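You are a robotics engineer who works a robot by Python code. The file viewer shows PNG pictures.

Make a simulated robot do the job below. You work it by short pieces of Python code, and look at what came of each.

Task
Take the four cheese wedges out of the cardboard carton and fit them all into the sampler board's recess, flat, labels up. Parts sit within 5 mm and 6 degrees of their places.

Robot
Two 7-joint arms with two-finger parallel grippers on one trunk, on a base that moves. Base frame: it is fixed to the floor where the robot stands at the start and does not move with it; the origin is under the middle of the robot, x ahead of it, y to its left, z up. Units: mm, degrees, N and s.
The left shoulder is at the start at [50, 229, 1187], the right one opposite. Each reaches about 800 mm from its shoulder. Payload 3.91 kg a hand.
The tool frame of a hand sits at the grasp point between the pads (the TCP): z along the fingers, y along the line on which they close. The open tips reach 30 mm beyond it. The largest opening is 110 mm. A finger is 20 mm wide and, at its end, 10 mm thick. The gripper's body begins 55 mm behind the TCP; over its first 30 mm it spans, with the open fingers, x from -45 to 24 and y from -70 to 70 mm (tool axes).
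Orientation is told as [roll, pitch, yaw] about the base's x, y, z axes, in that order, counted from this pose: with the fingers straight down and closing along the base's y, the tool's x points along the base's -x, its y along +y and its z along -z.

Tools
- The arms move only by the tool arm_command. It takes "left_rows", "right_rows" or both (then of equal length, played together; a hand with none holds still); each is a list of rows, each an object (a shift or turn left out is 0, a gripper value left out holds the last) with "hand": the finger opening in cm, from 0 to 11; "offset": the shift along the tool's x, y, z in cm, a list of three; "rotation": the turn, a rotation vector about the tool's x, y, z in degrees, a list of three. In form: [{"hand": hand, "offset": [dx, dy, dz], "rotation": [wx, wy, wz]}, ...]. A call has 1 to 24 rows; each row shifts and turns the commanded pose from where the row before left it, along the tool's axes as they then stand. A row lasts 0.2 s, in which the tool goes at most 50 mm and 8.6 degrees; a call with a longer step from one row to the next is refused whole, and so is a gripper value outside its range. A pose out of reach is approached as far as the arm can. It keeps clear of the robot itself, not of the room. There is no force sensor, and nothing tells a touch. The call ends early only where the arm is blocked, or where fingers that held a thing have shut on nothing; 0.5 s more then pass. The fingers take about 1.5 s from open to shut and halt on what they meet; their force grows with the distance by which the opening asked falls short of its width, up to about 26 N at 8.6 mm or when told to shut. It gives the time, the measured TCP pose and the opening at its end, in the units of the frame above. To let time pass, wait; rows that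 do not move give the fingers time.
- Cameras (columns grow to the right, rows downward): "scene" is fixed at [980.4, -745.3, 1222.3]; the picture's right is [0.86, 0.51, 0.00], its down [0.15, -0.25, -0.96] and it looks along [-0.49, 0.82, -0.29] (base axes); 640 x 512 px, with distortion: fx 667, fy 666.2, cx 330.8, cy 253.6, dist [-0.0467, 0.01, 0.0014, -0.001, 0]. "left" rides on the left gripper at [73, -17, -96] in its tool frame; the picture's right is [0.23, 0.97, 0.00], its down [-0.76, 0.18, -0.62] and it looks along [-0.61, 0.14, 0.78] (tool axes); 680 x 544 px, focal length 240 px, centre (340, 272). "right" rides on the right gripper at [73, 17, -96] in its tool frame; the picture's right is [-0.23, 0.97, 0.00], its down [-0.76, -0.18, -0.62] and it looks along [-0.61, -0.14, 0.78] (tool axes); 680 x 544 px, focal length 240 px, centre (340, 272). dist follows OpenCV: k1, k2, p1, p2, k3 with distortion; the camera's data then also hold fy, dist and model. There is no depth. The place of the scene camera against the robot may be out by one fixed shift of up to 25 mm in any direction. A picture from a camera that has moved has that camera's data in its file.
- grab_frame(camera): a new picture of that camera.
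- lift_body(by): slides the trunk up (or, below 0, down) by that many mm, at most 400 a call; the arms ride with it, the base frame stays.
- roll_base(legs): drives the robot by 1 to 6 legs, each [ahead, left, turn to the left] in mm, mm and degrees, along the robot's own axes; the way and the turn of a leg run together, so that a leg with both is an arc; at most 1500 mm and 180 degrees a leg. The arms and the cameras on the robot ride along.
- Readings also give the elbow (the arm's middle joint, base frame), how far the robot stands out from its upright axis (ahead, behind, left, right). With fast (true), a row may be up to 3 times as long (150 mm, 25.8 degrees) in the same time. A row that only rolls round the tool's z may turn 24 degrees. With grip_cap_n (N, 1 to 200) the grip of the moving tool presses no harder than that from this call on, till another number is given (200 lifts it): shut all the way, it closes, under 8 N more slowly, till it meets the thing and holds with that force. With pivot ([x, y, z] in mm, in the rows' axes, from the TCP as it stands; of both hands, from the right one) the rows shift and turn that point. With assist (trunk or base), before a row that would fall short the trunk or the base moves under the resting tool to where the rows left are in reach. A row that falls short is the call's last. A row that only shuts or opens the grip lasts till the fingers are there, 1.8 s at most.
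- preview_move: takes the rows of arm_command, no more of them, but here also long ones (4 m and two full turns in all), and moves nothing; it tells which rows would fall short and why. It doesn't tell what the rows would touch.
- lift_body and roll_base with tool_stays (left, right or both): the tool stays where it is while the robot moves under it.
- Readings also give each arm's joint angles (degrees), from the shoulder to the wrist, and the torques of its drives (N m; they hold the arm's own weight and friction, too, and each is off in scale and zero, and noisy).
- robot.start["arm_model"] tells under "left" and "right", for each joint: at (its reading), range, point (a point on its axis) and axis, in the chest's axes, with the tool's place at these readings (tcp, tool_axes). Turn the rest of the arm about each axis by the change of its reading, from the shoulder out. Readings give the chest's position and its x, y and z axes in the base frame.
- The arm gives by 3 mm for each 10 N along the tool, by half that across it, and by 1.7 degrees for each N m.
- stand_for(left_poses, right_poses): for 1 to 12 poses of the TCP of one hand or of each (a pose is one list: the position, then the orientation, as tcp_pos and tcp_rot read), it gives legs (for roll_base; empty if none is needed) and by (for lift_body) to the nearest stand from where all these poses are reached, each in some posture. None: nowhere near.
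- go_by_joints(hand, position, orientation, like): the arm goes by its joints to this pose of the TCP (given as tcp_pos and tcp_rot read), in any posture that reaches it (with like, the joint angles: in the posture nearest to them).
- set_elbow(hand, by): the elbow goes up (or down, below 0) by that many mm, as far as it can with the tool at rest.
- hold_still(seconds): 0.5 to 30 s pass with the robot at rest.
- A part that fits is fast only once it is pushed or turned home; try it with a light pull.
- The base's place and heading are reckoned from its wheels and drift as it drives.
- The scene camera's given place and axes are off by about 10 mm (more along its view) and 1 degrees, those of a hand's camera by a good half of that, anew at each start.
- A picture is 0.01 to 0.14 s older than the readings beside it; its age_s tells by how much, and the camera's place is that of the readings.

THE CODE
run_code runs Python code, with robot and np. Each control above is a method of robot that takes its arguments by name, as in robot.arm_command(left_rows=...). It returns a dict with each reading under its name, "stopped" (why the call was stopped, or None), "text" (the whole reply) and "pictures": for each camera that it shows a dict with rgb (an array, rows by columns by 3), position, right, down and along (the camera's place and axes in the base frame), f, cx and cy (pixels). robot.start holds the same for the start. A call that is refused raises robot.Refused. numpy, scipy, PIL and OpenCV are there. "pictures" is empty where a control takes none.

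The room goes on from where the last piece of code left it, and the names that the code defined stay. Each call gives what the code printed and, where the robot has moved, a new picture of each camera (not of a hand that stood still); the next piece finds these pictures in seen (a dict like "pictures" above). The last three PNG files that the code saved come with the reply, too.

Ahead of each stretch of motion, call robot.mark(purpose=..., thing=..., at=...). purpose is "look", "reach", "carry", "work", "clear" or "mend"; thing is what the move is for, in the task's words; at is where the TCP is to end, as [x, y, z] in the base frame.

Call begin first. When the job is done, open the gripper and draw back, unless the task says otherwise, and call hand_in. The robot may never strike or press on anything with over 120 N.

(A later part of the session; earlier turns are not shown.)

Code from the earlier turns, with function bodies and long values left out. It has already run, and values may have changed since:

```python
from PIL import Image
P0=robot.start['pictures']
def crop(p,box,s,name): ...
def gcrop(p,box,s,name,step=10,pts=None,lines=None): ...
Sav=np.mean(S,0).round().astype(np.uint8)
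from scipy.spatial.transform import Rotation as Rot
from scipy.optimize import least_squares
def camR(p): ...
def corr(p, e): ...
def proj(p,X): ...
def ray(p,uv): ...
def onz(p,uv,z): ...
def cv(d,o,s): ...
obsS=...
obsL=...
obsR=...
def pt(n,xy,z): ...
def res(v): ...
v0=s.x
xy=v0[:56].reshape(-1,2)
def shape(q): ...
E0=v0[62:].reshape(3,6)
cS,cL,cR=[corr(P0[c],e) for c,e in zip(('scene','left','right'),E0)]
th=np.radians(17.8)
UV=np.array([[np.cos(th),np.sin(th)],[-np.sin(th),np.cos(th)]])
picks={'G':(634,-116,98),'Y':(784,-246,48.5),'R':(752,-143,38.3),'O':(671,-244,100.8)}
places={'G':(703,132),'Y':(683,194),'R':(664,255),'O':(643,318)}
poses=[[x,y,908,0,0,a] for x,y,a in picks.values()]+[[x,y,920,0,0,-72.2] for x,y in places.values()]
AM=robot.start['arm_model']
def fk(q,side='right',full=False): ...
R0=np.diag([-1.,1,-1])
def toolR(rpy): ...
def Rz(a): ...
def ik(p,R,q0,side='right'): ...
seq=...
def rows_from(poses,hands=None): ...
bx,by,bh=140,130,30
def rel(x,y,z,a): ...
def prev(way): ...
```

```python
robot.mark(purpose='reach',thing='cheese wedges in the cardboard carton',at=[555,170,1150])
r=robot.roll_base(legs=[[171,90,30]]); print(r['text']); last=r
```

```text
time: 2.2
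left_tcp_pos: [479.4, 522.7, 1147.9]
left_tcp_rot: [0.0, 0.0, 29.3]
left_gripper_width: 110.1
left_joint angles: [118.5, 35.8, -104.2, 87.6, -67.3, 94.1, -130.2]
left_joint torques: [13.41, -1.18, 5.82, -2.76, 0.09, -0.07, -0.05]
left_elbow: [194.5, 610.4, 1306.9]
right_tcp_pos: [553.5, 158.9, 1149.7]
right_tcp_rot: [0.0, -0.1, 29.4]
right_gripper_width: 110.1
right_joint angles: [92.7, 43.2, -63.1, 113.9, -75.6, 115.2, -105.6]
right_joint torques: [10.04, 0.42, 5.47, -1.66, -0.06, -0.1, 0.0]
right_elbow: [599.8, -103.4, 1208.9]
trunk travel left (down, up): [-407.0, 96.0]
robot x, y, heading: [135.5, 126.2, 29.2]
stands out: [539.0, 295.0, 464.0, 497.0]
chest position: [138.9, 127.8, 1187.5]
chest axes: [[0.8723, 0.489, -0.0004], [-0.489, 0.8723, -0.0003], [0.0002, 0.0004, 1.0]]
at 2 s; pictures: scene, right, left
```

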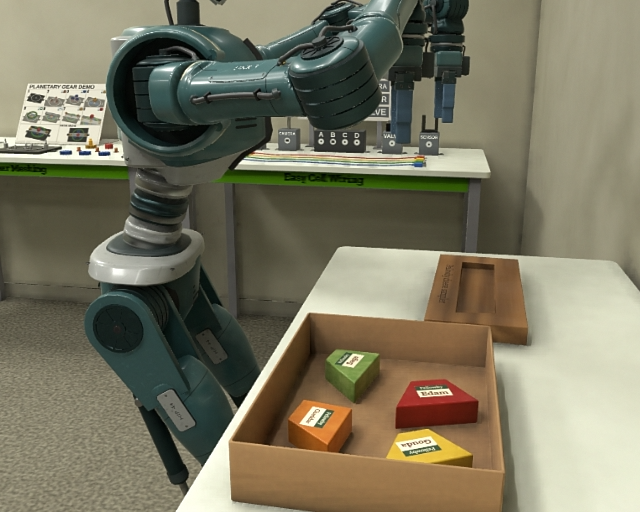

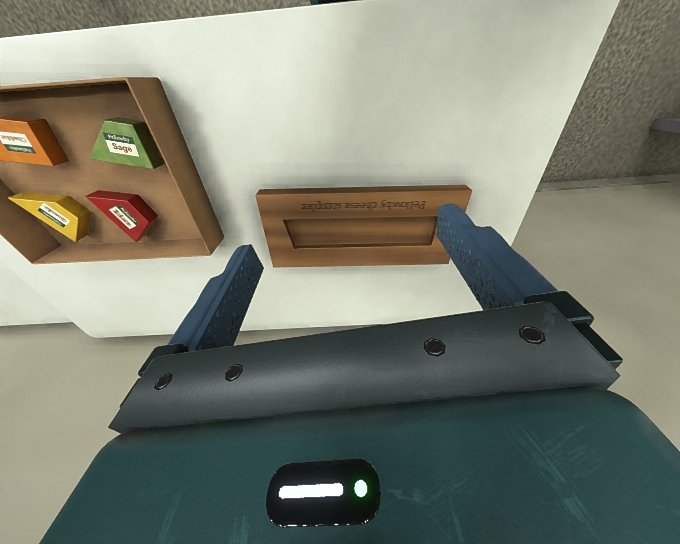

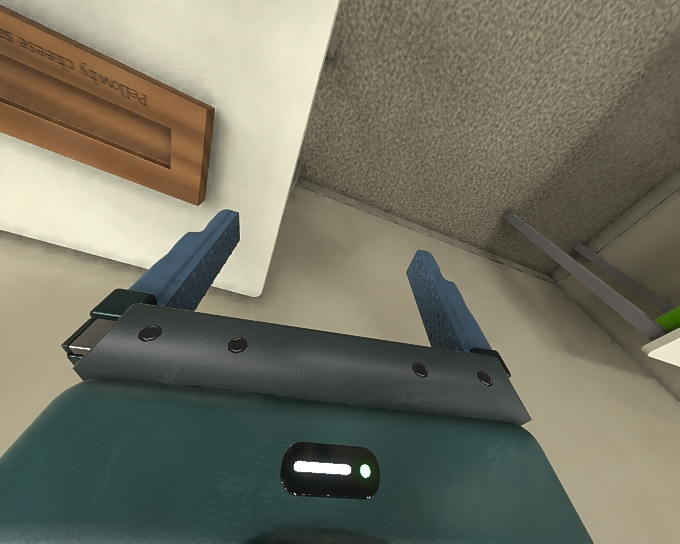

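```python
VIEWS=[]
def addview(r,tag,cam='right',n=3):
    ps=[robot.grab_frame(camera=cam)['pictures'][cam] for i in range(n)]
    p=dict(ps[-1]); p['rgb']=np.mean([q['rgb'].astype(float) for q in ps],0).round().astype(np.uint8)
    v=dict(tag=tag,cam=cam,pic=p,read={k:x for k,x in r.items() if k not in('pictures','text')}); VIEWS.append(v); return v
def fkpose(r):
    C=np.array(r['chest axes']).T; p,R=fk(r['right_joint angles']); return np.array(r['chest position'])+C@p, C@R
def rpy(R): return Rot.from_matrix(R@R0).as_euler('xyz',degrees=True)
CAMT=np.array([73,17,-96.])
V1=addview(last,'arrive')
p=V1['pic']; print(p['position'],p['right'].tolist(),p['down'].tolist(),p['along'].tolist())
for rr,pp in((robot.start,P0['right']),(last,p)):
    R=toolR(rr['right_tcp_rot']); print(R.T@(pp['position']-rr['right_tcp_pos']),(R.T@camR(pp)).T.round(4).tolist()); a,b=fkpose(rr); print(a,rpy(b))
c=corr(p,E0[2]); z=v0[56:62]
L=[proj(c,[pt(k+str(i),xy,z) for i in (1,2,3,4,1)]) for k in 'GORYCBE']
gcrop(p,(0,60,240,280),5,'a.png',lines=L); gcrop(p,(240,170,490,280),5,'b.png',lines=L)
```

```text
[ 481.9  139.8 1244.2] [-0.2774, 0.9608, 0.0006] [0.751, 0.2165, 0.6238] [0.5992, 0.1735, -0.7815]
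[ 73.   15.7 -95.9] [[-0.2294, 0.9733, -0.0017], [-0.7611, -0.1804, -0.6231], [-0.6068, -0.1416, 0.7822]]
[ 378.6 -173.7 1149.5] [-0.  -0.1 -0. ]
[ 71.6  18.5 -94.6] [[-0.2299, 0.9732, -0.0002], [-0.7616, -0.1801, -0.6225], [-0.6058, -0.143, 0.7826]]
[ 554.4  161.2 1149.9] [-0.  -0.  29.3]
at 2 s; pictures: a.png, b.png
```

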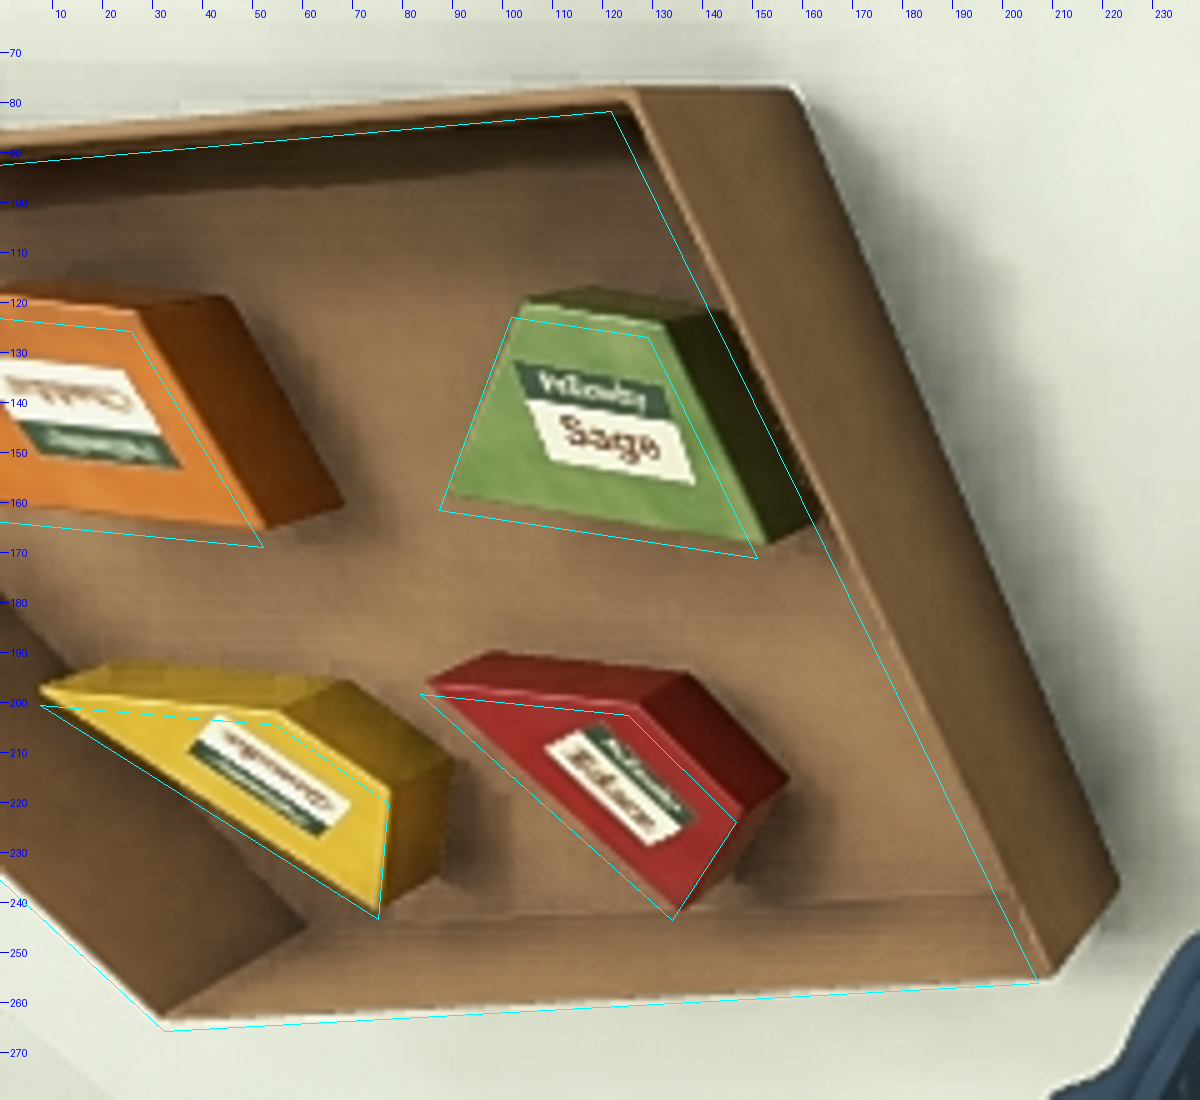

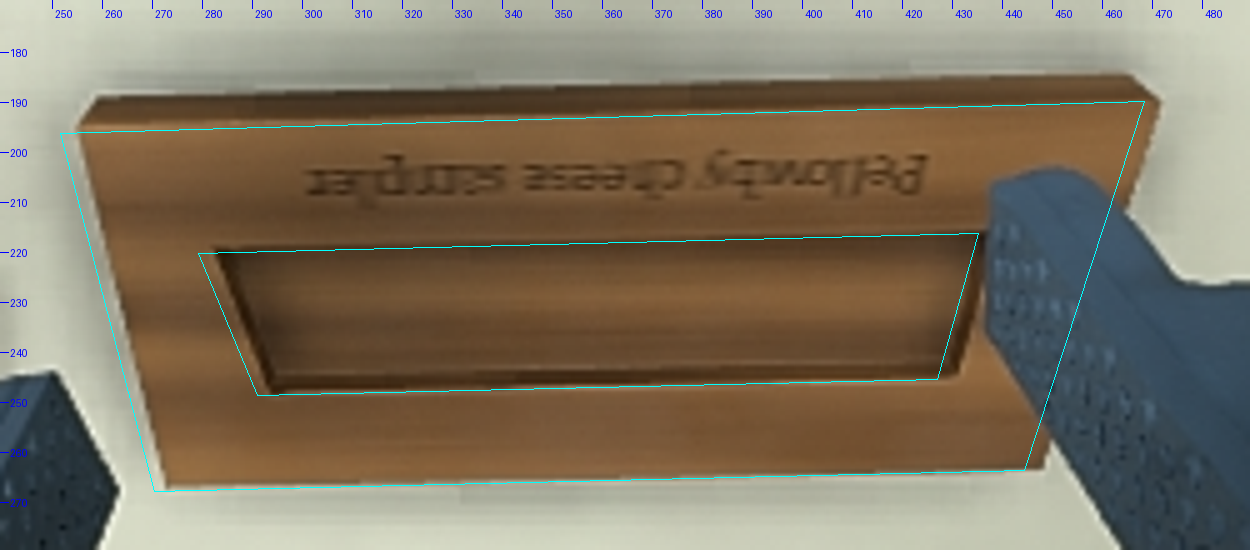

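```python
CMD=np.array([554.5,160.3,1150.,29.3,0,0])   # x,y,z,yaw,roll-about-x,pitch-about-y (world tilts)
def poseR(c): return Rot.from_rotvec(np.radians([c[4],c[5],0])).as_matrix()@toolR([0,0,c[3]])
def plan(way,vmax=42,wmax=8.3,blend=25,endv=None,startv=None):
    W=[CMD.copy()]+[np.r_[w,CMD[len(w):]].astype(float) for w in way]
    # dense polyline with rounded corners
    P=[W[0]]
    for i in range(1,len(W)-1):
        a,b,c=W[i-1],W[i],W[i+1]
        la=max(np.linalg.norm((b-a)[:3]),1e-6);lc=max(np.linalg.norm((c-b)[:3]),1e-6)
        A=b+(a-b)*min(blend/la,.5);C=b+(c-b)*min(blend/lc,.5)
        for t in np.linspace(0,1,15): P.append((1-t)**2*A+2*t*(1-t)*b+t*t*C)
    P.append(W[-1]); P=np.array(P)
    P=np.vstack([np.linspace(a,b,20,endpoint=False) for a,b in zip(P,P[1:])]+[P[-1]])
    d=np.diff(P,axis=0); cost=np.maximum(np.linalg.norm(d[:,:3],axis=1)/vmax,np.linalg.norm(d[:,3:],axis=1)/wmax)+1e-9
    s=np.r_[0,np.cumsum(cost)]; S=np.linspace(0,s[-1],2000); m=(S[1:]+S[:-1])/2
    e=.3 if endv is None else endv; b=.4 if startv is None else startv
    sp=np.minimum(1,np.minimum(np.sqrt(b*b+m*.9),np.sqrt(e*e+(s[-1]-m)*.7)))
    T=np.r_[0,np.cumsum(np.diff(S)/sp)]; n=max(1,int(np.ceil(T[-1])))
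    ss=np.interp(np.linspace(0,T[-1],n+1),T,S)
    return np.array([np.interp(ss,s,P[:,k]) for k in range(6)]).T
LOG=[]
def go(way,hand=None,dry=False,cap=None,hand_from=0,**kw):
    global CMD,last
    Q=plan(way,**kw); n=len(Q)-1
    rows=rows_from([(q[:3],poseR(q)) for q in Q],[hand if i>=hand_from else None for i in range(n)])
    if dry:
        print(n,'rows');print(Q[:,:4]); print(robot.preview_move(right_rows=rows[:24])['text']); return
    for i in range(0,n,24):
        a={} if cap is None else {'grip_cap_n':cap}
        last=robot.arm_command(right_rows=rows[i:i+24],**a); CMD=Q[min(i+24,n)].copy()
        if last['stopped']: print('STOPPED',last['text']); break
    rep(n)
def rep(n=0):
    a,b=fkpose(last); LOG.append((CMD.copy(),{k:x for k,x in last.items() if k!='pictures'}))
    print(n,'rows t',last['time'],'cmd',CMD,'\n meas',last['right_tcp_pos'],last['right_tcp_rot'],'fk',a,rpy(b).round(2).tolist(),'w',last['right_gripper_width'],'\n q',last['right_joint angles'],'tau',last['right_joint torques'],'chest',last['chest position'],last['trunk travel left (down, up)'])
robot.mark(purpose='reach',thing='Cheddar cheese wedge',at=[672,-250,909])
go([(672,-250,985,-79)],hand=72)
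V2=addview(last,'hoverO'); V2['cmd']=CMD.copy(); V1['cmd']=np.array([554.5,160.3,1150.,29.3,0,0])
```

```text
15 rows t 5.5 cmd [ 672. -250.  985.  -79.    0.    0.] 
 meas [670.2, -249.4, 985.0] [-0.1, 0.0, -79.1] fk [ 671.3 -249.1  985.1] [-0.18, -0.03, -79.11] w 71.9 
 q [83.8, 105.7, -87.8, 98.7, -88.9, 86.2, -78.6] tau [2.48, 1.31, 6.78, -0.4, -0.15, -0.02, 0.03] chest [138.9, 127.7, 1187.7] [-407.0, 96.0]
at 6 s; pictures: scene, right
```

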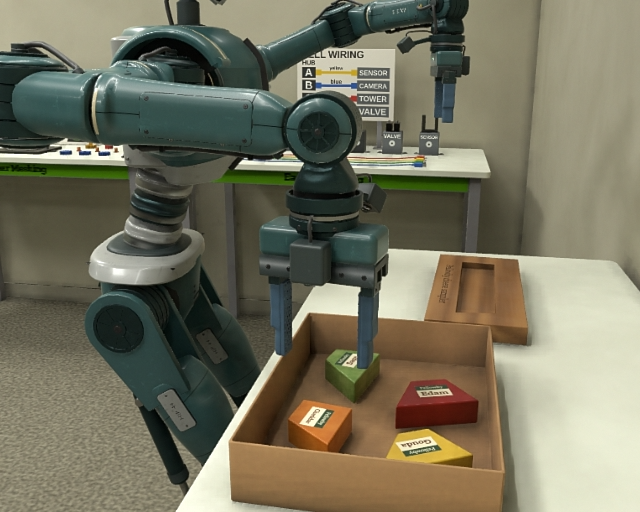

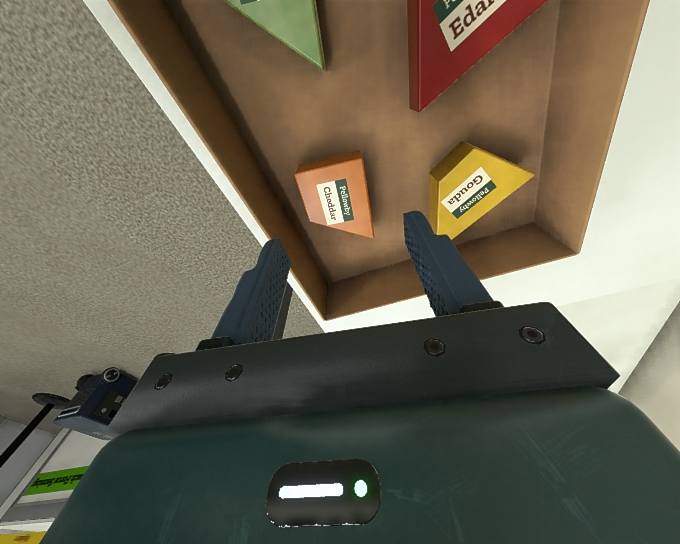

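```python
S2=addview(last,'hoverO','scene'); S2['cmd']=CMD.copy()
p=V2['pic']; c=corr(p,E0[2])
L=[proj(c,[pt(k+str(i),xy,z) for i in (1,2,3,4,1)]) for k in 'GORY']
gcrop(p,(240,40,600,340),3.5,'a.png',step=20,lines=L)
def montage(items,name):
    ims=[]
    for p,box,s,*k in items:
        gcrop(p,box,s,'/tmp/t.bmp',**(k[0] if k else {})); ims.append(Image.open('/tmp/t.bmp').copy())
    nc=2; w=max(i.width for i in ims);h=max(i.height for i in ims)
    M=Image.new('RGB',(w*nc,h*((len(ims)+1)//nc)))
    for j,i in enumerate(ims): M.paste(i,(w*(j%nc),h*(j//nc)))
    M.save(name)
montage([(V1['pic'],(195,230,275,300),8),(V1['pic'],(425,190,505,260),8),(V2['pic'],(225,225,305,295),8),(V2['pic'],(390,195,470,265),8)],'b.png')
gcrop(S2['pic'],(250,245,400,380),8,'c.png')
```

```text
at 6 s; pictures: a.png, b.png, c.png
```

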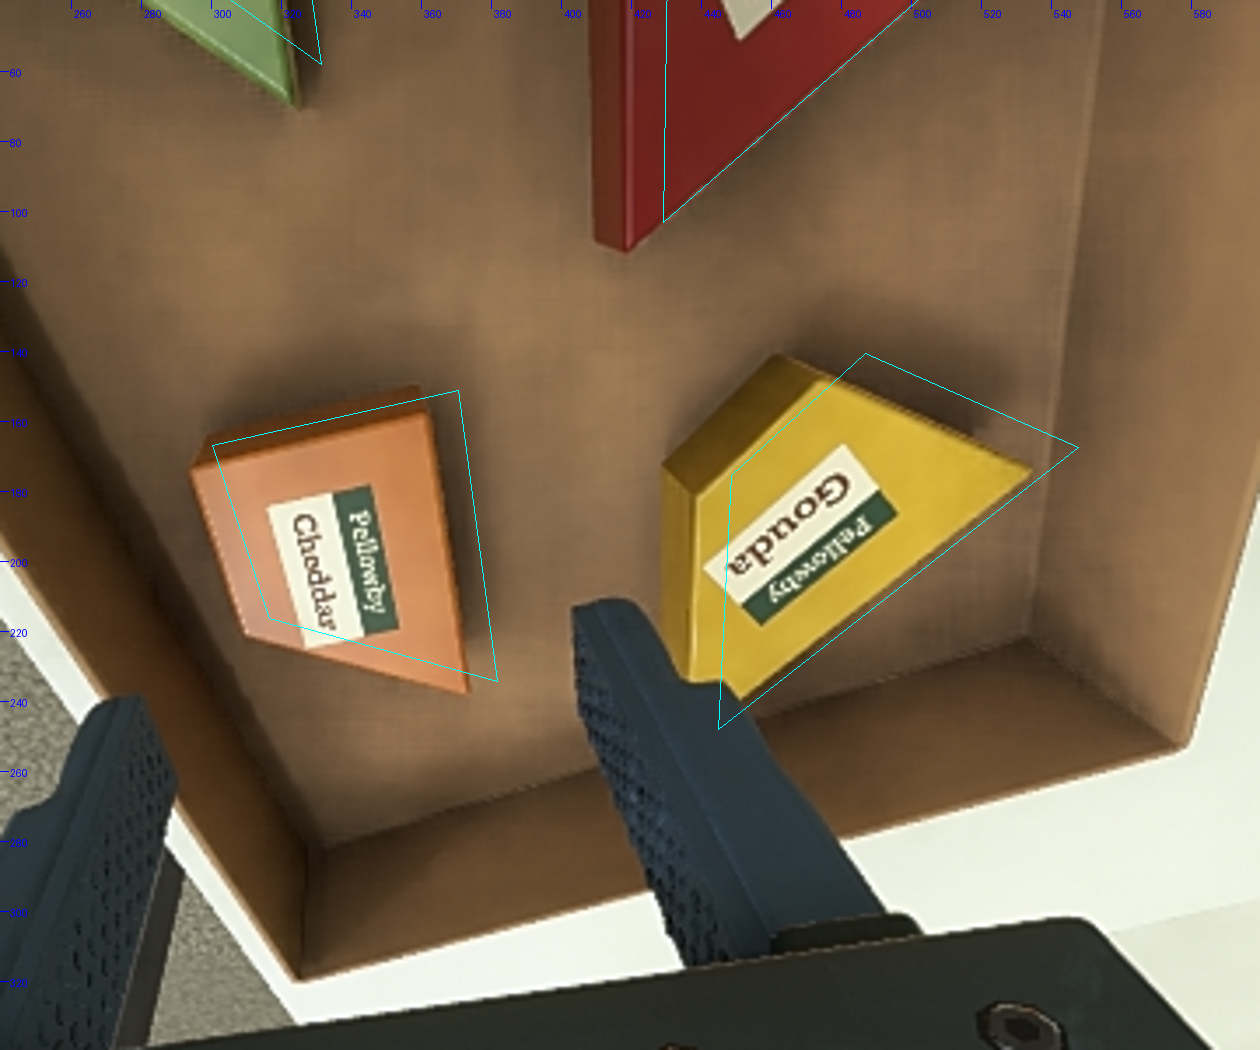

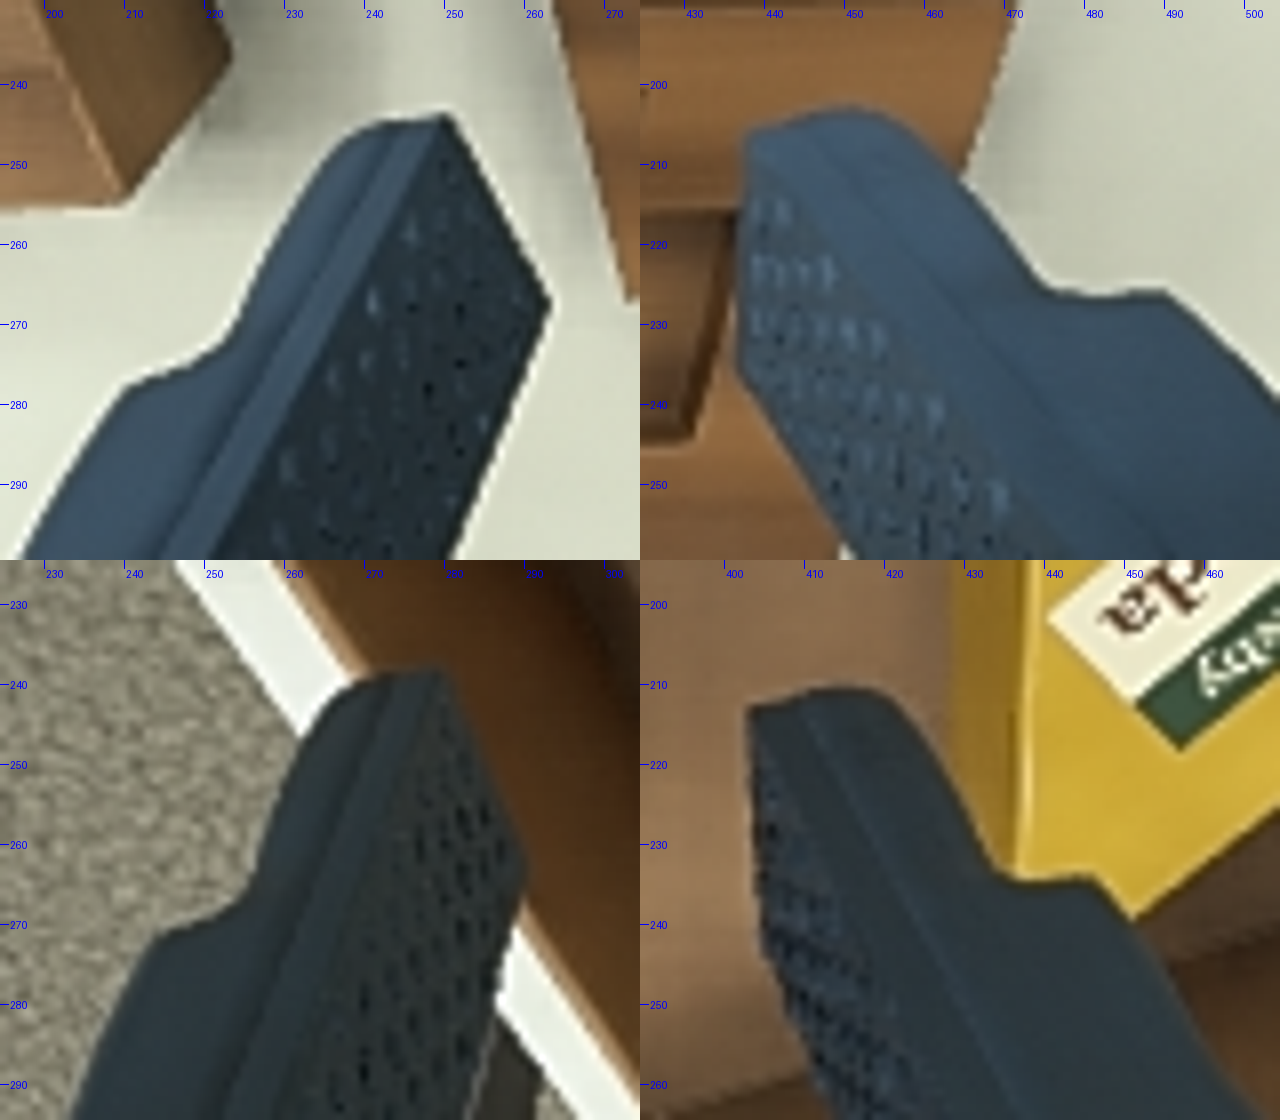

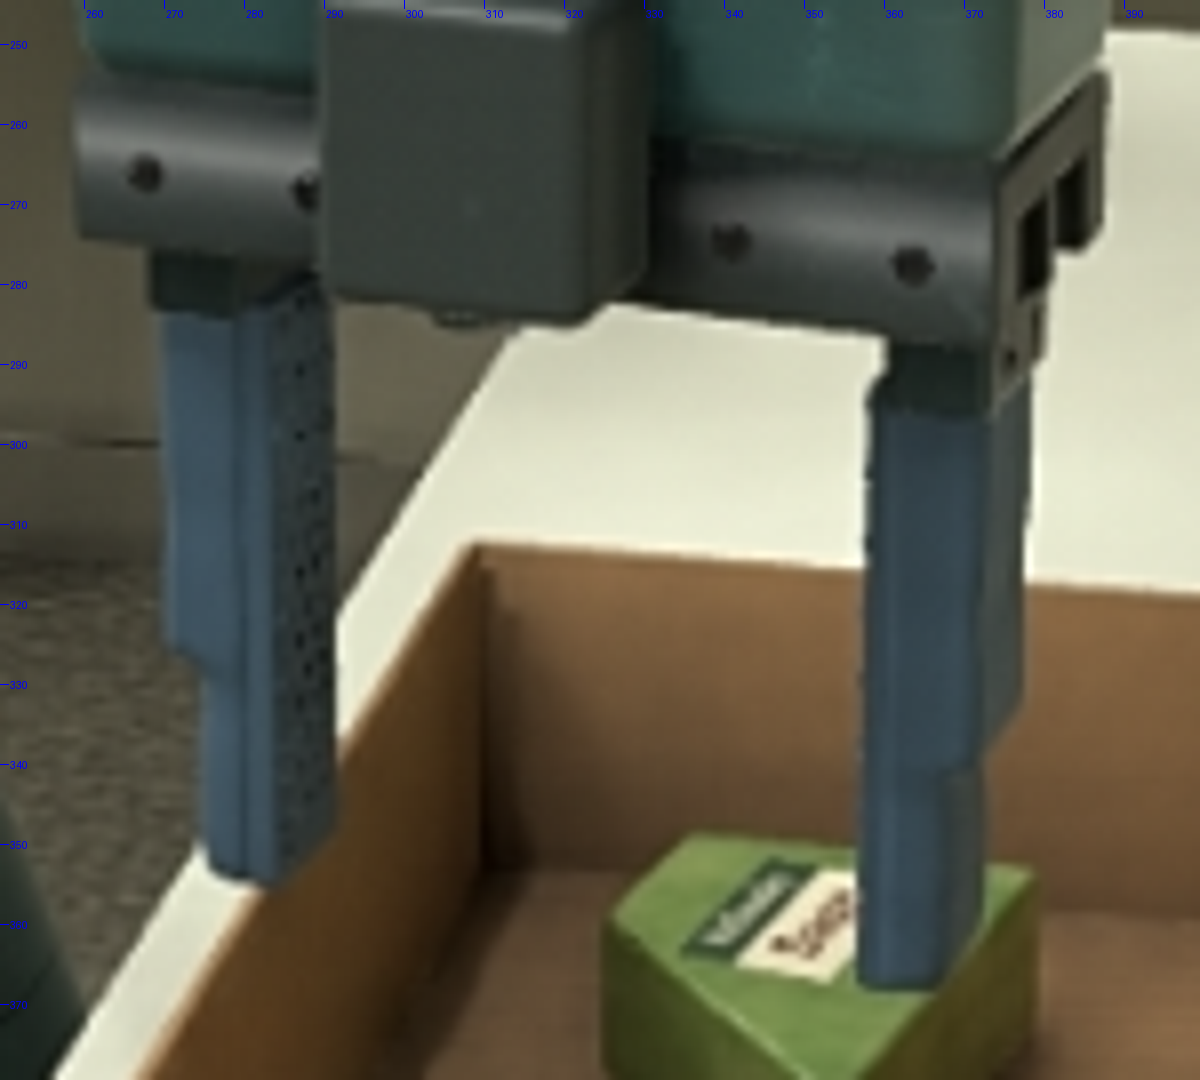

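```python
src=r'''
PAR={};PRI={}
def par(n,v,s=None):
    PAR[n]=np.atleast_1d(np.array(v,float)).copy()
    PRI[n]=(PAR[n].copy(),np.ones(len(PAR[n]))*(50 if s is None else np.array(s,float)))
def rv(d): return Rot.from_rotvec(np.radians(d)).as_matrix()
def rz(a):
    a=np.radians(a);c,s=np.cos(a),np.sin(a); return np.array([[c,-s,0],[s,c,0],[0,0,1]])
CAMR=camR(dict(right=[-0.2296,0.9733,-0.0005],down=[-0.7614,-0.1802,-0.6228],along=[-0.6063,-0.1423,0.7824]))
def toolpose(v,P):
    c=v['cmd']; e=P['n_'+v['tag']]
    R=v.get('R',None)
    if R is None: R=v['R']=poseR(c)
    return c[:3]+e[:3], rv(e[3:])@R
def getcam(v,P):
    p=v['pic']
    if v['cam']=='scene': return corr(P0['scene'],P['eS'])
    if v['tag']=='start' or v['cam']=='left':
        q=corr(corr(p,P['eR' if v['cam']=='right' else 'eL']),P['n_'+v['tag']+v['cam']])
        if v['tag']=='start':
            B=rz(P['base'][2])
            for k in('position','right','down','along'): q[k]=B@q[k]
            q['position']=q['position']+[P['base'][0],P['base'][1],0]
        return q
    t,R=toolpose(v,P); q=dict(p); q['position']=t+R@CAMT; q['right'],q['down'],q['along']=(R@CAMR).T
    return corr(q,P['eR'])
SL={'G':(0,1),'Y':(2,1),'R':(2,3),'O':(4,3)}
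def wloc(k,P):
    s=P['s'+k][0];W=P['W'][0];a,b=P['sl'][list(SL[k])]
    return np.array([[-s/2,W/2,0],[s/2,W/2,0],[s/2+a,-W/2,0],[-s/2-b,-W/2,0]])
def wpose(key,v,P):
    q=P[key]
    if key[1]=='c': return np.array([q[0],q[1],P['zf'][0]+P['H'][0]]),rz(q[2])
    if key[1]=='p': return np.array([q[0],q[1],P['ze'][0]+P['H'][0]+q[3]]),rv([q[4],q[5],0])@rz(q[2])
    t,R=toolpose(v,P); R=R@R0     # held: frame with z up, yaw as the tool's yaw
    return t+R@np.array([q[0],q[1],q[3]]),R@rv([q[4],q[5],0])@rz(q[2])
def rect(a,b): return np.array([[-a,b,0],[a,b,0],[a,-b,0],[-a,-b,0]])/2
def recloc(P):
    x1,x2,x3,x4,yc,w=P['E']; return np.array([[x1,yc+w/2,0],[x2,yc+w/2,0],[x3,yc-w/2,0],[x4,yc-w/2,0]])
def points(v,P):
    D={}
    def put(k,X,suf=''):
        for i in range(len(X)): D[k+str(i+1)+suf]=X[i]
    for k,key in v['st'].items():
        t,R=wpose(key,v,P); q=wloc(k,P); put(k,q@R.T+t); put(k,(q-[0,0,P['H'][0]])@R.T+t,'b')
        a,b,d=P['lab']; sg=1 if k in'GR' else -1
        q=np.vstack([rect(a,b),[[-a/2,sg*d,0],[a/2,sg*d,0]]])+[*P['l'+k],P['lz'][0]]; put(k+'L',q@R.T+t)
    x,y,a,l,w=P['C']; q=rect(l,w)@rz(a).T; put('C',q+[x,y,P['zc'][0]]); put('C',q+[x,y,P['zt'][0]],'b')
    x,y,a=P[v.get('B','B')]; l,w=P['Bs']; R=rz(a); q=rect(l,w)@R.T; put('B',q+[x,y,P['zb'][0]]); put('B',q+[x,y,P['zt'][0]],'b')
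    q=recloc(P)@R.T; put('E',q+[x,y,P['zb'][0]]); put('E',q+[x,y,P['ze'][0]],'b')
    if 'cmd' in v and v['cam']!='left':
        t,R=toolpose(v,P); w=v['read']['right_gripper_width']/2+P['F'][1]; fx=P['F'][0]; fz=P['F'][2]
        put('F',np.array([[fx,-w,fz],[-fx,-w,fz],[fx,w,fz],[-fx,w,fz]])@R.T+t)
    return D
def vres(v,P):
    c=getcam(v,P); D=points(v,P); r=[np.zeros(0)]
    o=v.get('obs',{})
    if o:
        sg=np.array([.5 if n[0]=='F' or 'edges' not in v else 1.5 for n in o])[:,None]
        r.append(((proj(c,[D[n] for n in o])-np.array(list(o.values())))/sg).ravel())
    if v.get('edges'):
        M=np.array([c['right'],c['down'],c['along']]); E=v['edges']
        A=(np.array([D[e[0]] for e in E])-c['position'])@M.T; B=(np.array([D[e[1]] for e in E])-c['position'])@M.T
        N=np.cross(A,B); N/=np.linalg.norm(N[:,:2],axis=1)[:,None]
        for e,n in zip(E,N): r.append(e[3]@n*c['f']/e[4])
    return np.concatenate(r)
def solve(free=None,views=None,it=8,verbose=True):
    free=list(PAR) if free is None else free; views=VIEWS if views is None else views
    views=[v for v in views if v.get('obs') or v.get('edges')]
    idx=[(n,i) for n in free for i in range(len(PAR[n]))]
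    class Spy(dict):
        def __getitem__(s,k): s.used.add(k); return dict.__getitem__(s,k)
    for k in range(it):
        Hs=np.zeros((len(idx),)*2); g=np.zeros(len(idx)); rs=[]
        for v in views:
            sp=Spy(PAR); sp.used=set(); r=vres(v,sp); rs.append(r)
            js=[j for j,(n,i) in enumerate(idx) if n in sp.used]; J=np.zeros((len(r),len(js)))
            for m,j in enumerate(js):
                n,i=idx[j]; PAR[n][i]+=1e-3; J[:,m]=(vres(v,PAR)-r)/1e-3; PAR[n][i]-=1e-3
            sc=max(1.,1.5*np.median(abs(r))); w=1/(1+(r/sc)**2)
            Hs[np.ix_(js,js)]+=J.T@(J*w[:,None]); g[js]+=J.T@(w*r)
        for j,(n,i) in enumerate(idx):
            Hs[j,j]+=1/PRI[n][1][i]**2; g[j]+=(PAR[n][i]-PRI[n][0][i])/PRI[n][1][i]**2
        d=-np.linalg.solve(Hs,g)
        for j,(n,i) in enumerate(idx): PAR[n][i]+=d[j]
        if abs(d).max()<.01: break
    sd=np.sqrt(np.diag(np.linalg.inv(Hs)))
    for j,(n,i) in enumerate(idx): SD.setdefault(n,np.zeros(len(PAR[n])))[i]=sd[j]
    if verbose: print('fit',[(v['tag']+v['cam'][0],len(r),round(float(np.median(abs(r))),2)) for v,r in zip(views,rs)])
SD={}
def show(ns=None):
    for n in ns or PAR: print(n,PAR[n].round(2).tolist(),'+-',SD.get(n,np.zeros(1)).round(2).tolist())
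def prisms(v,P):
    D=points(v,P); out=[]
    def pr(top,bot): out.append((np.array(top),np.array(bot)))
    for k in v['st']: pr([D[k+str(i)] for i in(1,2,3,4)],[D[k+str(i)+'b'] for i in(1,2,3,4)])
    C=np.array([D['C%d'%i] for i in(1,2,3,4)]); Ci=C+(C.mean(0)-C)*.028; h=D['C1']-D['C1b']
    B=np.array([D['B%d'%i] for i in(1,2,3,4)]); E=np.array([D['E%d'%i] for i in(1,2,3,4)]); hb=D['B1']-D['B1b']
    for i in range(4):
        j=(i+1)%4; q=np.array([C[i],C[j],Ci[j],Ci[i]]); pr(q,q-h); q=np.array([B[i],B[j],E[j],E[i]]); pr(q,q-hb)
    if v['cam']!='scene' or 'cmd' in v:
        if 'cmd' in v and v['cam']!='left': t,R=toolpose(v,P); m=1.5; w=v['read']['right_gripper_width']/2
        else:
            t=np.array(v['read'][v['cam']+'_tcp_pos']); R=toolR(v['read'][v['cam']+'_tcp_rot']); m=6; w=55
            if v['tag']=='start': t=rz(P['base'][2])@t+[*P['base'][:2],0]
        def box(x0,x1,y0,y1,z0,z1):
            q=np.array([[x0-m,y0-m],[x1+m,y0-m],[x1+m,y1+m],[x0-m,y1+m]]); pr(np.c_[q,[z0-m]*4]@R.T+t,np.c_[q,[z1+m]*4]@R.T+t)
        box(-10,10,w,w+10,-55,30);box(-10,10,-w-10,-w,-55,30);box(-12,12,w,w+16,-55,5);box(-12,12,-w-16,-w,-55,5)
        box(-16,16,w,w+18,-55,-44);box(-16,16,-w-18,-w,-55,-44);box(-26,26,-68,68,-130,-53);box(-46,0,-22,22,-130,-53)
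    return out
def hidden(X,o,prs):
    hid=np.zeros(len(X),bool); d=X-o; Ln=np.linalg.norm(d,axis=1)
    for top,bot in prs:
        c=(top.mean(0)+bot.mean(0))/2; up=top[0]-bot[0]; pl=[(up,top[0]),(-up,bot[0])]+[(np.cross(top[(i+1)%4]-top[i],up),top[i]) for i in range(4)]
        t0=np.zeros(len(X)); t1=1-1./Ln
        for n,p in pl:
            n=n/np.linalg.norm(n)
            if n@(c-p)>0: n=-n
            den=d@n; den[abs(den)<1e-9]=1e-9; t=((p-o)@n-.05)/den
            t0=np.where(den<0,np.maximum(t0,t),t0); t1=np.where(den>0,np.minimum(t1,t),t1)
        hid|=t0<t1
    return hid
def elist(v):
    L=[]
    for k in list(v['st'])+list('CBE'):
        for i in(1,2,3,4):
            j=i%4+1; L.append((k+str(i),k+str(j),1.)); L.append((k+str(i)+'b',k+str(j)+'b',1.6))
            if k in'GORY': L.append((k+'L'+str(i),k+'L'+str(j),.8))
            if k in'CB': L.append((k+str(i),k+str(i)+'b',1.5))
        if k in'GORY': L.append((k+'L5',k+'L6',.8))
    return L
from scipy.ndimage import map_coordinates,gaussian_filter1d,binary_erosion
def vis(v,c,D,prs,a,b,step=3):
    X=np.linspace(D[a],D[b],400); ok=(X-c['position'])@c['along']>20
    X=X[ok]
    if len(X)<5: return None
    u=proj(c,X); h,w=v['pic']['rgb'].shape[:2]
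    ok=(u[:,0]>4)&(u[:,0]<w-5)&(u[:,1]>4)&(u[:,1]<h-5); X=X[ok];u=u[ok]
    if len(X)<5: return None
    s=np.r_[0,np.cumsum(np.linalg.norm(np.diff(u,axis=0),axis=1))]
    if s[-1]<9: return None
    ss=np.linspace(0,s[-1],min(int(s[-1]/step)+1,50)); X=np.array([np.interp(ss,s,X[:,k]) for k in range(3)]).T
    return proj(c,X),~hidden(X,c['position'],prs)
def measure(v,rng=2.5,thr=5):
    c=getcam(v,PAR);D=points(v,PAR);prs=prisms(v,PAR); img=v['pic']['rgb'].astype(float); E=[]; cand=[]
    for a,b,sg in elist(v):
        o=vis(v,c,D,prs,a,b)
        if o is not None: cand.append((a,b,sg,*o))
    for a,b,sg,u,ok in cand:
        if (a,b) in v.get('skip',()): continue
        t=u[-1]-u[0];t/=np.linalg.norm(t);n=np.array([-t[1],t[0]])
        ok=binary_erosion(ok); u=u[ok]
        if len(u)<2: continue
        oth=np.vstack([q[3][q[4]] for q in cand if q[:2]!=(a,b)])
        u=u[np.linalg.norm(u[:,None]-oth[None],axis=2).min(1)>2.8]
        if len(u)<2: continue
        o=np.arange(-rng-2,rng+2.01,.25); prof=0
        for dt in(-1,0,1):
            G=u[:,None]+o[None,:,None]*n+dt*t
            prof=prof+np.stack([map_coordinates(img[...,k],[G[...,1],G[...,0]],order=1,mode='nearest') for k in range(3)],-1)/3
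        g=np.linalg.norm(gaussian_filter1d(prof,2.4,axis=1,order=1,mode='nearest'),axis=2)*4
        g=g[:,8:-8];o=o[8:-8]; j=g.argmax(1); good=(j>0)&(j<len(o)-1)&(g.max(1)>thr)
        if good.sum()<2: continue
        i=np.where(good)[0];j=j[i]; y0,y1,y2=g[i,j-1],g[i,j],g[i,j+1]; d=o[j]+.25*.5*(y0-y2)/(y0-2*y1+y2)
        q=u[i]+d[:,None]*n; cc=dict(c);cc['right'],cc['down'],cc['along']=np.eye(3)
        E.append((a,b,q,ray(cc,q),sg*.25*np.sqrt(1+len(q)*.5)*(1.5 if np.median(y1)<12 else 1)))
    v['edges']=E
def overlay(v,box,s,name,pts=True,step=20):
    c=getcam(v,PAR);D=points(v,PAR);prs=prisms(v,PAR);L=[]
    for a,b,sg in elist(v):
        o=vis(v,c,D,prs,a,b)
        if o is None: continue
        u,ok=o
        L+=[u[i:i+2] for i in range(len(u)-1) if ok[i] and ok[i+1]]
    gcrop(v['pic'],box,s,name,step=step,lines=L,pts=np.vstack([e[2] for e in v['edges']]) if pts and v.get('edges') else None)
'''
exec(src)
par('eS',np.zeros(6),[15,15,20,1,1,1]);par('eL',np.zeros(6),[4,4,5,.6,.6,.6]);par('eR',np.zeros(6),[4,4,5,.6,.6,.6]);par('base',[0,0,0],[5,5,.5])
for n,x in zip(('zt','zc','zb','ze','zf','H','W'),(862,920,887,877,865.5,25,52.5)): par(n,x)
par('sl',[9.3,41,19,29,0]);par('lab',[38,23,3]);par('lz',.2,.2);par('F',[10,0,30],[.5,.3,.4])
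for i,k in enumerate('GORY'):
    q=xy[4*i:4*i+4]; d=q[2]-q[3]; a=np.arctan2(d[1],d[0]); m=(q[0]+q[1])/2+26.25*np.array([np.sin(a),-np.cos(a)])
    par('s'+k,np.linalg.norm(q[1]-q[0])); par(k+'c',[*m,np.degrees(a)]); aa,bb=PAR['sl'][list(SL[k])]; par('l'+k,[(aa-bb)*.27,-3])
par('C',[711,-186.5,109.6,305.7,225.8]);par('B',[673.4,226.6,107.8]);par('Bs',[325.5,138.4]);par('E',[-128,123,123,-118,0,55.5])
ST={k:k+'c' for k in 'GORY'}
st=[dict(tag='start',cam=c,pic=dict(P0[c]),obs=o,read=robot.start) for c,o in(('scene',obsS),('left',obsL),('right',obsR))]; st[0]['pic']['rgb']=Sav
VIEWS[:]=st+[V1,V2,S2]
for v in VIEWS: v['st']=dict(ST)
for n in('startleft','startright'): par('n_'+n,np.zeros(6),[1,1,1,.1,.1,.1])
for n in('arrive','hoverO'): par('n_'+n,np.zeros(6),[.6,.6,.6,.15,.15,.15])
V1['obs']={**cv(dict(G1=(521,299),G2=(663,323),G3=(767,545),G4=(444,492),O2=(136,311),O3=(265,530),Y4=(38,688),Y1=(278,710),Y2=(391,789),Y3=(379,910),R4=(425,683),R1=(637,703),R2=(744,810),R3=(681,911),C1=(632,88),C2=(1052,977),C3=(162,1020),C1b=(795,87),C2b=(1122,886)),(0,60),5),
 **cv(dict(B1=(77,127),B2=(1161,99),B3=(1043,468),B4=(166,488),E1=(214,248),E3=(957,376),E4=(271,393),B1b=(97,97),B2b=(1130,74)),(240,170),5),'F1':(250.4,243.5),'F2':(263.6,267.5),'F3':(437.6,205.9),'F4':(436.8,236)}
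V2['obs']={**cv(dict(O2=(191,468),O3=(427,409),O4=(470,695),O1=(245,634),Y1=(697,495),Y2=(820,379),Y3=(1035,469),R4=(629,253),G4=(297,109),C4=(298,982),C3=(1190,748)),(240,40),3.5),'F1':(279.8,237.6),'F2':(290.5,263.5),'F3':(402.8,212.9),'F4':(404.8,242.6)}
S2['obs']={'F2':(284.3,355.3),'F1':(291.6,348.3),'F4':(356.8,367.9)}
solve(it=15);show()
c=getcam(V2,PAR); zw=PAR['zf'][0]+PAR['H'][0]
for k,pp in(('O',[(267,505),(370,485),(398,629),(306,649),(332,493)]),('Y',[(703,568),(843,443),(898,513),(760,627),(880,489)])):
    t,R=wpose(k+'c',V2,PAR); print(k,(onz(c,np.array(pp)/3.5+[239.5,39.5],zw)-t)@R)
c=getcam(V1,PAR)
for k,pp in(('G',[(512,361),(660,386),(696,485),(551,460),(526,399)]),('R',[(545,749),(598,722),(696,817),(650,846)])):
    t,R=wpose(k+'c',V1,PAR); print(k,(onz(c,np.array(pp)/5+[-.5,59.5],zw)-t)@R)
```

```text
fit [('starts', 74, 0.38), ('startl', 66, 0.38), ('startr', 28, 0.39), ('arriver', 64, 0.3), ('hoverOr', 30, 0.31), ('hoverOs', 6, 0.8)]
eS [-5.92, -7.58, -3.94, 0.26, 0.1, -0.4] +- [1.76, 1.24, 2.3, 0.08, 0.13, 0.1]
eL [5.07, -3.11, -7.36, 0.02, -0.14, -0.16] +- [1.81, 2.03, 1.76, 0.2, 0.18, 0.19]
eR [-2.88, -1.13, -0.17, -0.19, 0.48, -0.48] +- [0.4, 0.5, 0.6, 0.16, 0.14, 0.11]
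base [-2.07, -0.71, -0.17] +- [1.65, 2.44, 0.19]
zt [861.36] +- [0.93]
zc [919.22] +- [0.79]
zb [886.37] +- [0.96]
ze [875.65] +- [1.28]
zf [864.99] +- [0.85]
H [24.81] +- [0.28]
W [52.63] +- [0.23]
sl [9.15, 42.08, 19.46, 29.4, 0.22] +- [0.66, 0.43, 0.44, 0.4, 0.48]
lab [38.0, 23.0, 3.0] +- [50.0, 50.0, 50.0]
lz [0.2] +- [0.2]
F [9.8, 0.55, 30.02] +- [0.13, 0.17, 0.4]
sG [32.77] +- [0.53]
Gc [628.75, -115.01, 97.95] +- [0.6, 0.59, 0.31]
lG [-8.56, -3.0] +- [50.0, 50.0]
sO [40.99] +- [0.45]
Oc [665.33, -244.09, 100.71] +- [0.62, 0.67, 0.29]
lO [-7.83, -3.0] +- [50.0, 50.0]
sR [39.02] +- [0.5]
Rc [745.54, -140.66, 39.47] +- [0.71, 0.66, 0.39]
lR [-2.7, -3.0] +- [50.0, 50.0]
sY [30.88] +- [0.35]
Yc [777.99, -243.71, 49.23] +- [0.75, 0.76, 0.4]
lY [-5.94, -3.0] +- [50.0, 50.0]
C [704.8, -184.53, 20.07, 226.98, 306.93] +- [0.66, 0.62, 0.14, 0.72, 0.88]
B [665.54, 230.78, 108.07] +- [1.05, 0.91, 0.14]
Bs [328.72, 138.94] +- [1.09, 0.66]
E [-129.58, 123.88, 123.4, -118.91, 0.29, 55.74] +- [0.81, 1.01, 0.98, 0.83, 0.39, 0.58]
n_startleft [0.32, -0.19, -0.3, 0.0, -0.0, -0.0] +- [0.97, 0.98, 0.98, 0.1, 0.1, 0.1]
n_startright [-0.18, 0.62, -0.19, -0.05, -0.02, 0.02] +- [0.97, 0.92, 0.91, 0.09, 0.1, 0.09]
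n_arrive [0.16, -0.23, -0.28, 0.03, 0.08, 0.07] +- [0.56, 0.57, 0.54, 0.12, 0.13, 0.1]
n_hoverO [-0.11, 0.24, 0.03, -0.0, 0.05, -0.03] +- [0.56, 0.57, 0.53, 0.14, 0.13, 0.11]
O [[  9.1  12.2   0. ]
 [  8.4 -11.3   0. ]
 [-27.2 -11.2   0. ]
 [-27.7  12.4   0. ]
 [  8.5  -2.7   0. ]]
Y [[-24.8  11.3   0. ]
 [ 11.3  11.3   0. ]
 [ 11.  -12.2   0. ]
 [-25.1 -12.3   0. ]
 [ 11.2  -4.    0. ]]
G [[-25.1  11.3   0. ]
 [ 10.4  11.    0. ]
 [ 11.  -13.1   0. ]
 [-25.4 -12.4   0. ]
 [-25.5   2.4   0. ]]
R [[-20.  -13.3   0. ]
 [-19.8  10.    0. ]
 [ 15.2   9.8   0. ]
 [ 16.9 -13.3   0. ]]
at 6 s; pictures: none, as the robot has not moved
```

```python
par('lab',[36,23.5,3.2]);par('lO',[-9.4,0]);par('lY',[-7,0]);par('lG',[-7.3,0]);par('lR',[-2,0])
for k,pp in(('O',dict(OL2=(267,505),OL3=(370,485),OL4=(398,629),OL1=(306,649))),('Y',dict(YL1=(703,568),YL2=(843,443),YL3=(898,513),YL4=(760,627)))): V2['obs'].update(cv(pp,(240,40),3.5))
import time;t0=time.time()
for rng in(3,2,1.5):
    for v in VIEWS[:5]: measure(v,rng)
    solve(it=6)
show();print(time.time()-t0)
overlay(V2,(220,0,600,340),3.3,'a.png',pts=False);overlay(V1,(0,60,480,280),2.8,'b.png',pts=False);overlay(VIEWS[0],(220,240,540,512),4,'c.png',pts=False)
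```

```text
fit [('starts', 708, 0.18), ('startl', 581, 0.24), ('startr', 166, 0.21), ('arriver', 896, 0.21), ('hoverOr', 640, 0.18), ('hoverOs', 6, 1.09)]
fit [('starts', 729, 0.18), ('startl', 609, 0.22), ('startr', 173, 0.2), ('arriver', 928, 0.2), ('hoverOr', 638, 0.19), ('hoverOs', 6, 1.04)]
fit [('starts', 733, 0.18), ('startl', 597, 0.22), ('startr', 172, 0.2), ('arriver', 933, 0.2), ('hoverOr', 631, 0.18), ('hoverOs', 6, 1.01)]
eS [-5.92, -5.92, -5.71, 0.42, 0.19, -0.13] +- [1.56, 0.82, 1.76, 0.04, 0.11, 0.06]
eL [5.38, -3.23, -7.15, -0.2, -0.28, -0.08] +- [1.83, 1.7, 1.5, 0.15, 0.15, 0.16]
eR [-2.73, -1.78, -0.48, -0.42, 0.4, -0.3] +- [0.31, 0.41, 0.52, 0.12, 0.11, 0.1]
base [-2.53, -0.0, -0.14] +- [1.49, 2.17, 0.15]
zt [859.56] +- [0.82]
zc [919.89] +- [0.73]
zb [886.53] +- [0.8]
ze [875.77] +- [0.9]
zf [864.34] +- [0.79]
H [25.64] +- [0.18]
W [52.85] +- [0.15]
sl [9.6, 41.12, 19.05, 29.15, 0.49] +- [0.76, 0.45, 0.39, 0.36, 0.4]
lab [36.02, 23.81, 3.1] +- [0.13, 0.1, 0.07]
lz [0.78] +- [0.07]
F [9.85, 0.6, 30.01] +- [0.14, 0.15, 0.4]
sG [32.6] +- [0.48]
Gc [629.22, -114.96, 97.41] +- [0.5, 0.54, 0.27]
lG [-6.37, -0.46] +- [0.29, 0.15]
sO [41.02] +- [0.35]
Oc [665.64, -244.5, 100.13] +- [0.58, 0.62, 0.22]
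lO [-8.67, -0.01] +- [0.19, 0.1]
sR [39.23] +- [0.38]
Rc [746.51, -141.38, 38.71] +- [0.6, 0.57, 0.22]
lR [-1.86, -0.34] +- [0.22, 0.12]
sY [31.54] +- [0.33]
Yc [778.85, -244.89, 48.41] +- [0.68, 0.69, 0.26]
lY [-6.66, 0.14] +- [0.17, 0.13]
C [705.83, -185.28, 19.65, 227.06, 306.46] +- [0.57, 0.57, 0.12, 0.5, 0.68]
B [667.25, 231.1, 107.87] +- [0.83, 0.76, 0.12]
Bs [329.79, 139.79] +- [0.8, 0.4]
E [-128.8, 124.99, 124.22, -118.33, 0.22, 56.26] +- [1.26, 1.13, 0.85, 1.33, 0.24, 0.38]
n_startleft [0.33, -0.2, -0.29, -0.01, -0.01, -0.0] +- [0.97, 0.97, 0.98, 0.1, 0.1, 0.1]
n_startright [-0.18, 0.18, 0.33, -0.0, -0.05, -0.01] +- [0.96, 0.9, 0.89, 0.09, 0.09, 0.09]
n_arrive [-0.08, -0.36, -0.04, 0.03, -0.01, 0.15] +- [0.56, 0.57, 0.49, 0.1, 0.12, 0.1]
n_hoverO [0.13, 0.36, 0.05, -0.01, -0.11, -0.22] +- [0.56, 0.57, 0.49, 0.12, 0.1, 0.1]
6.139379024505615
at 6 s; pictures: a.png, b.png, c.png
```

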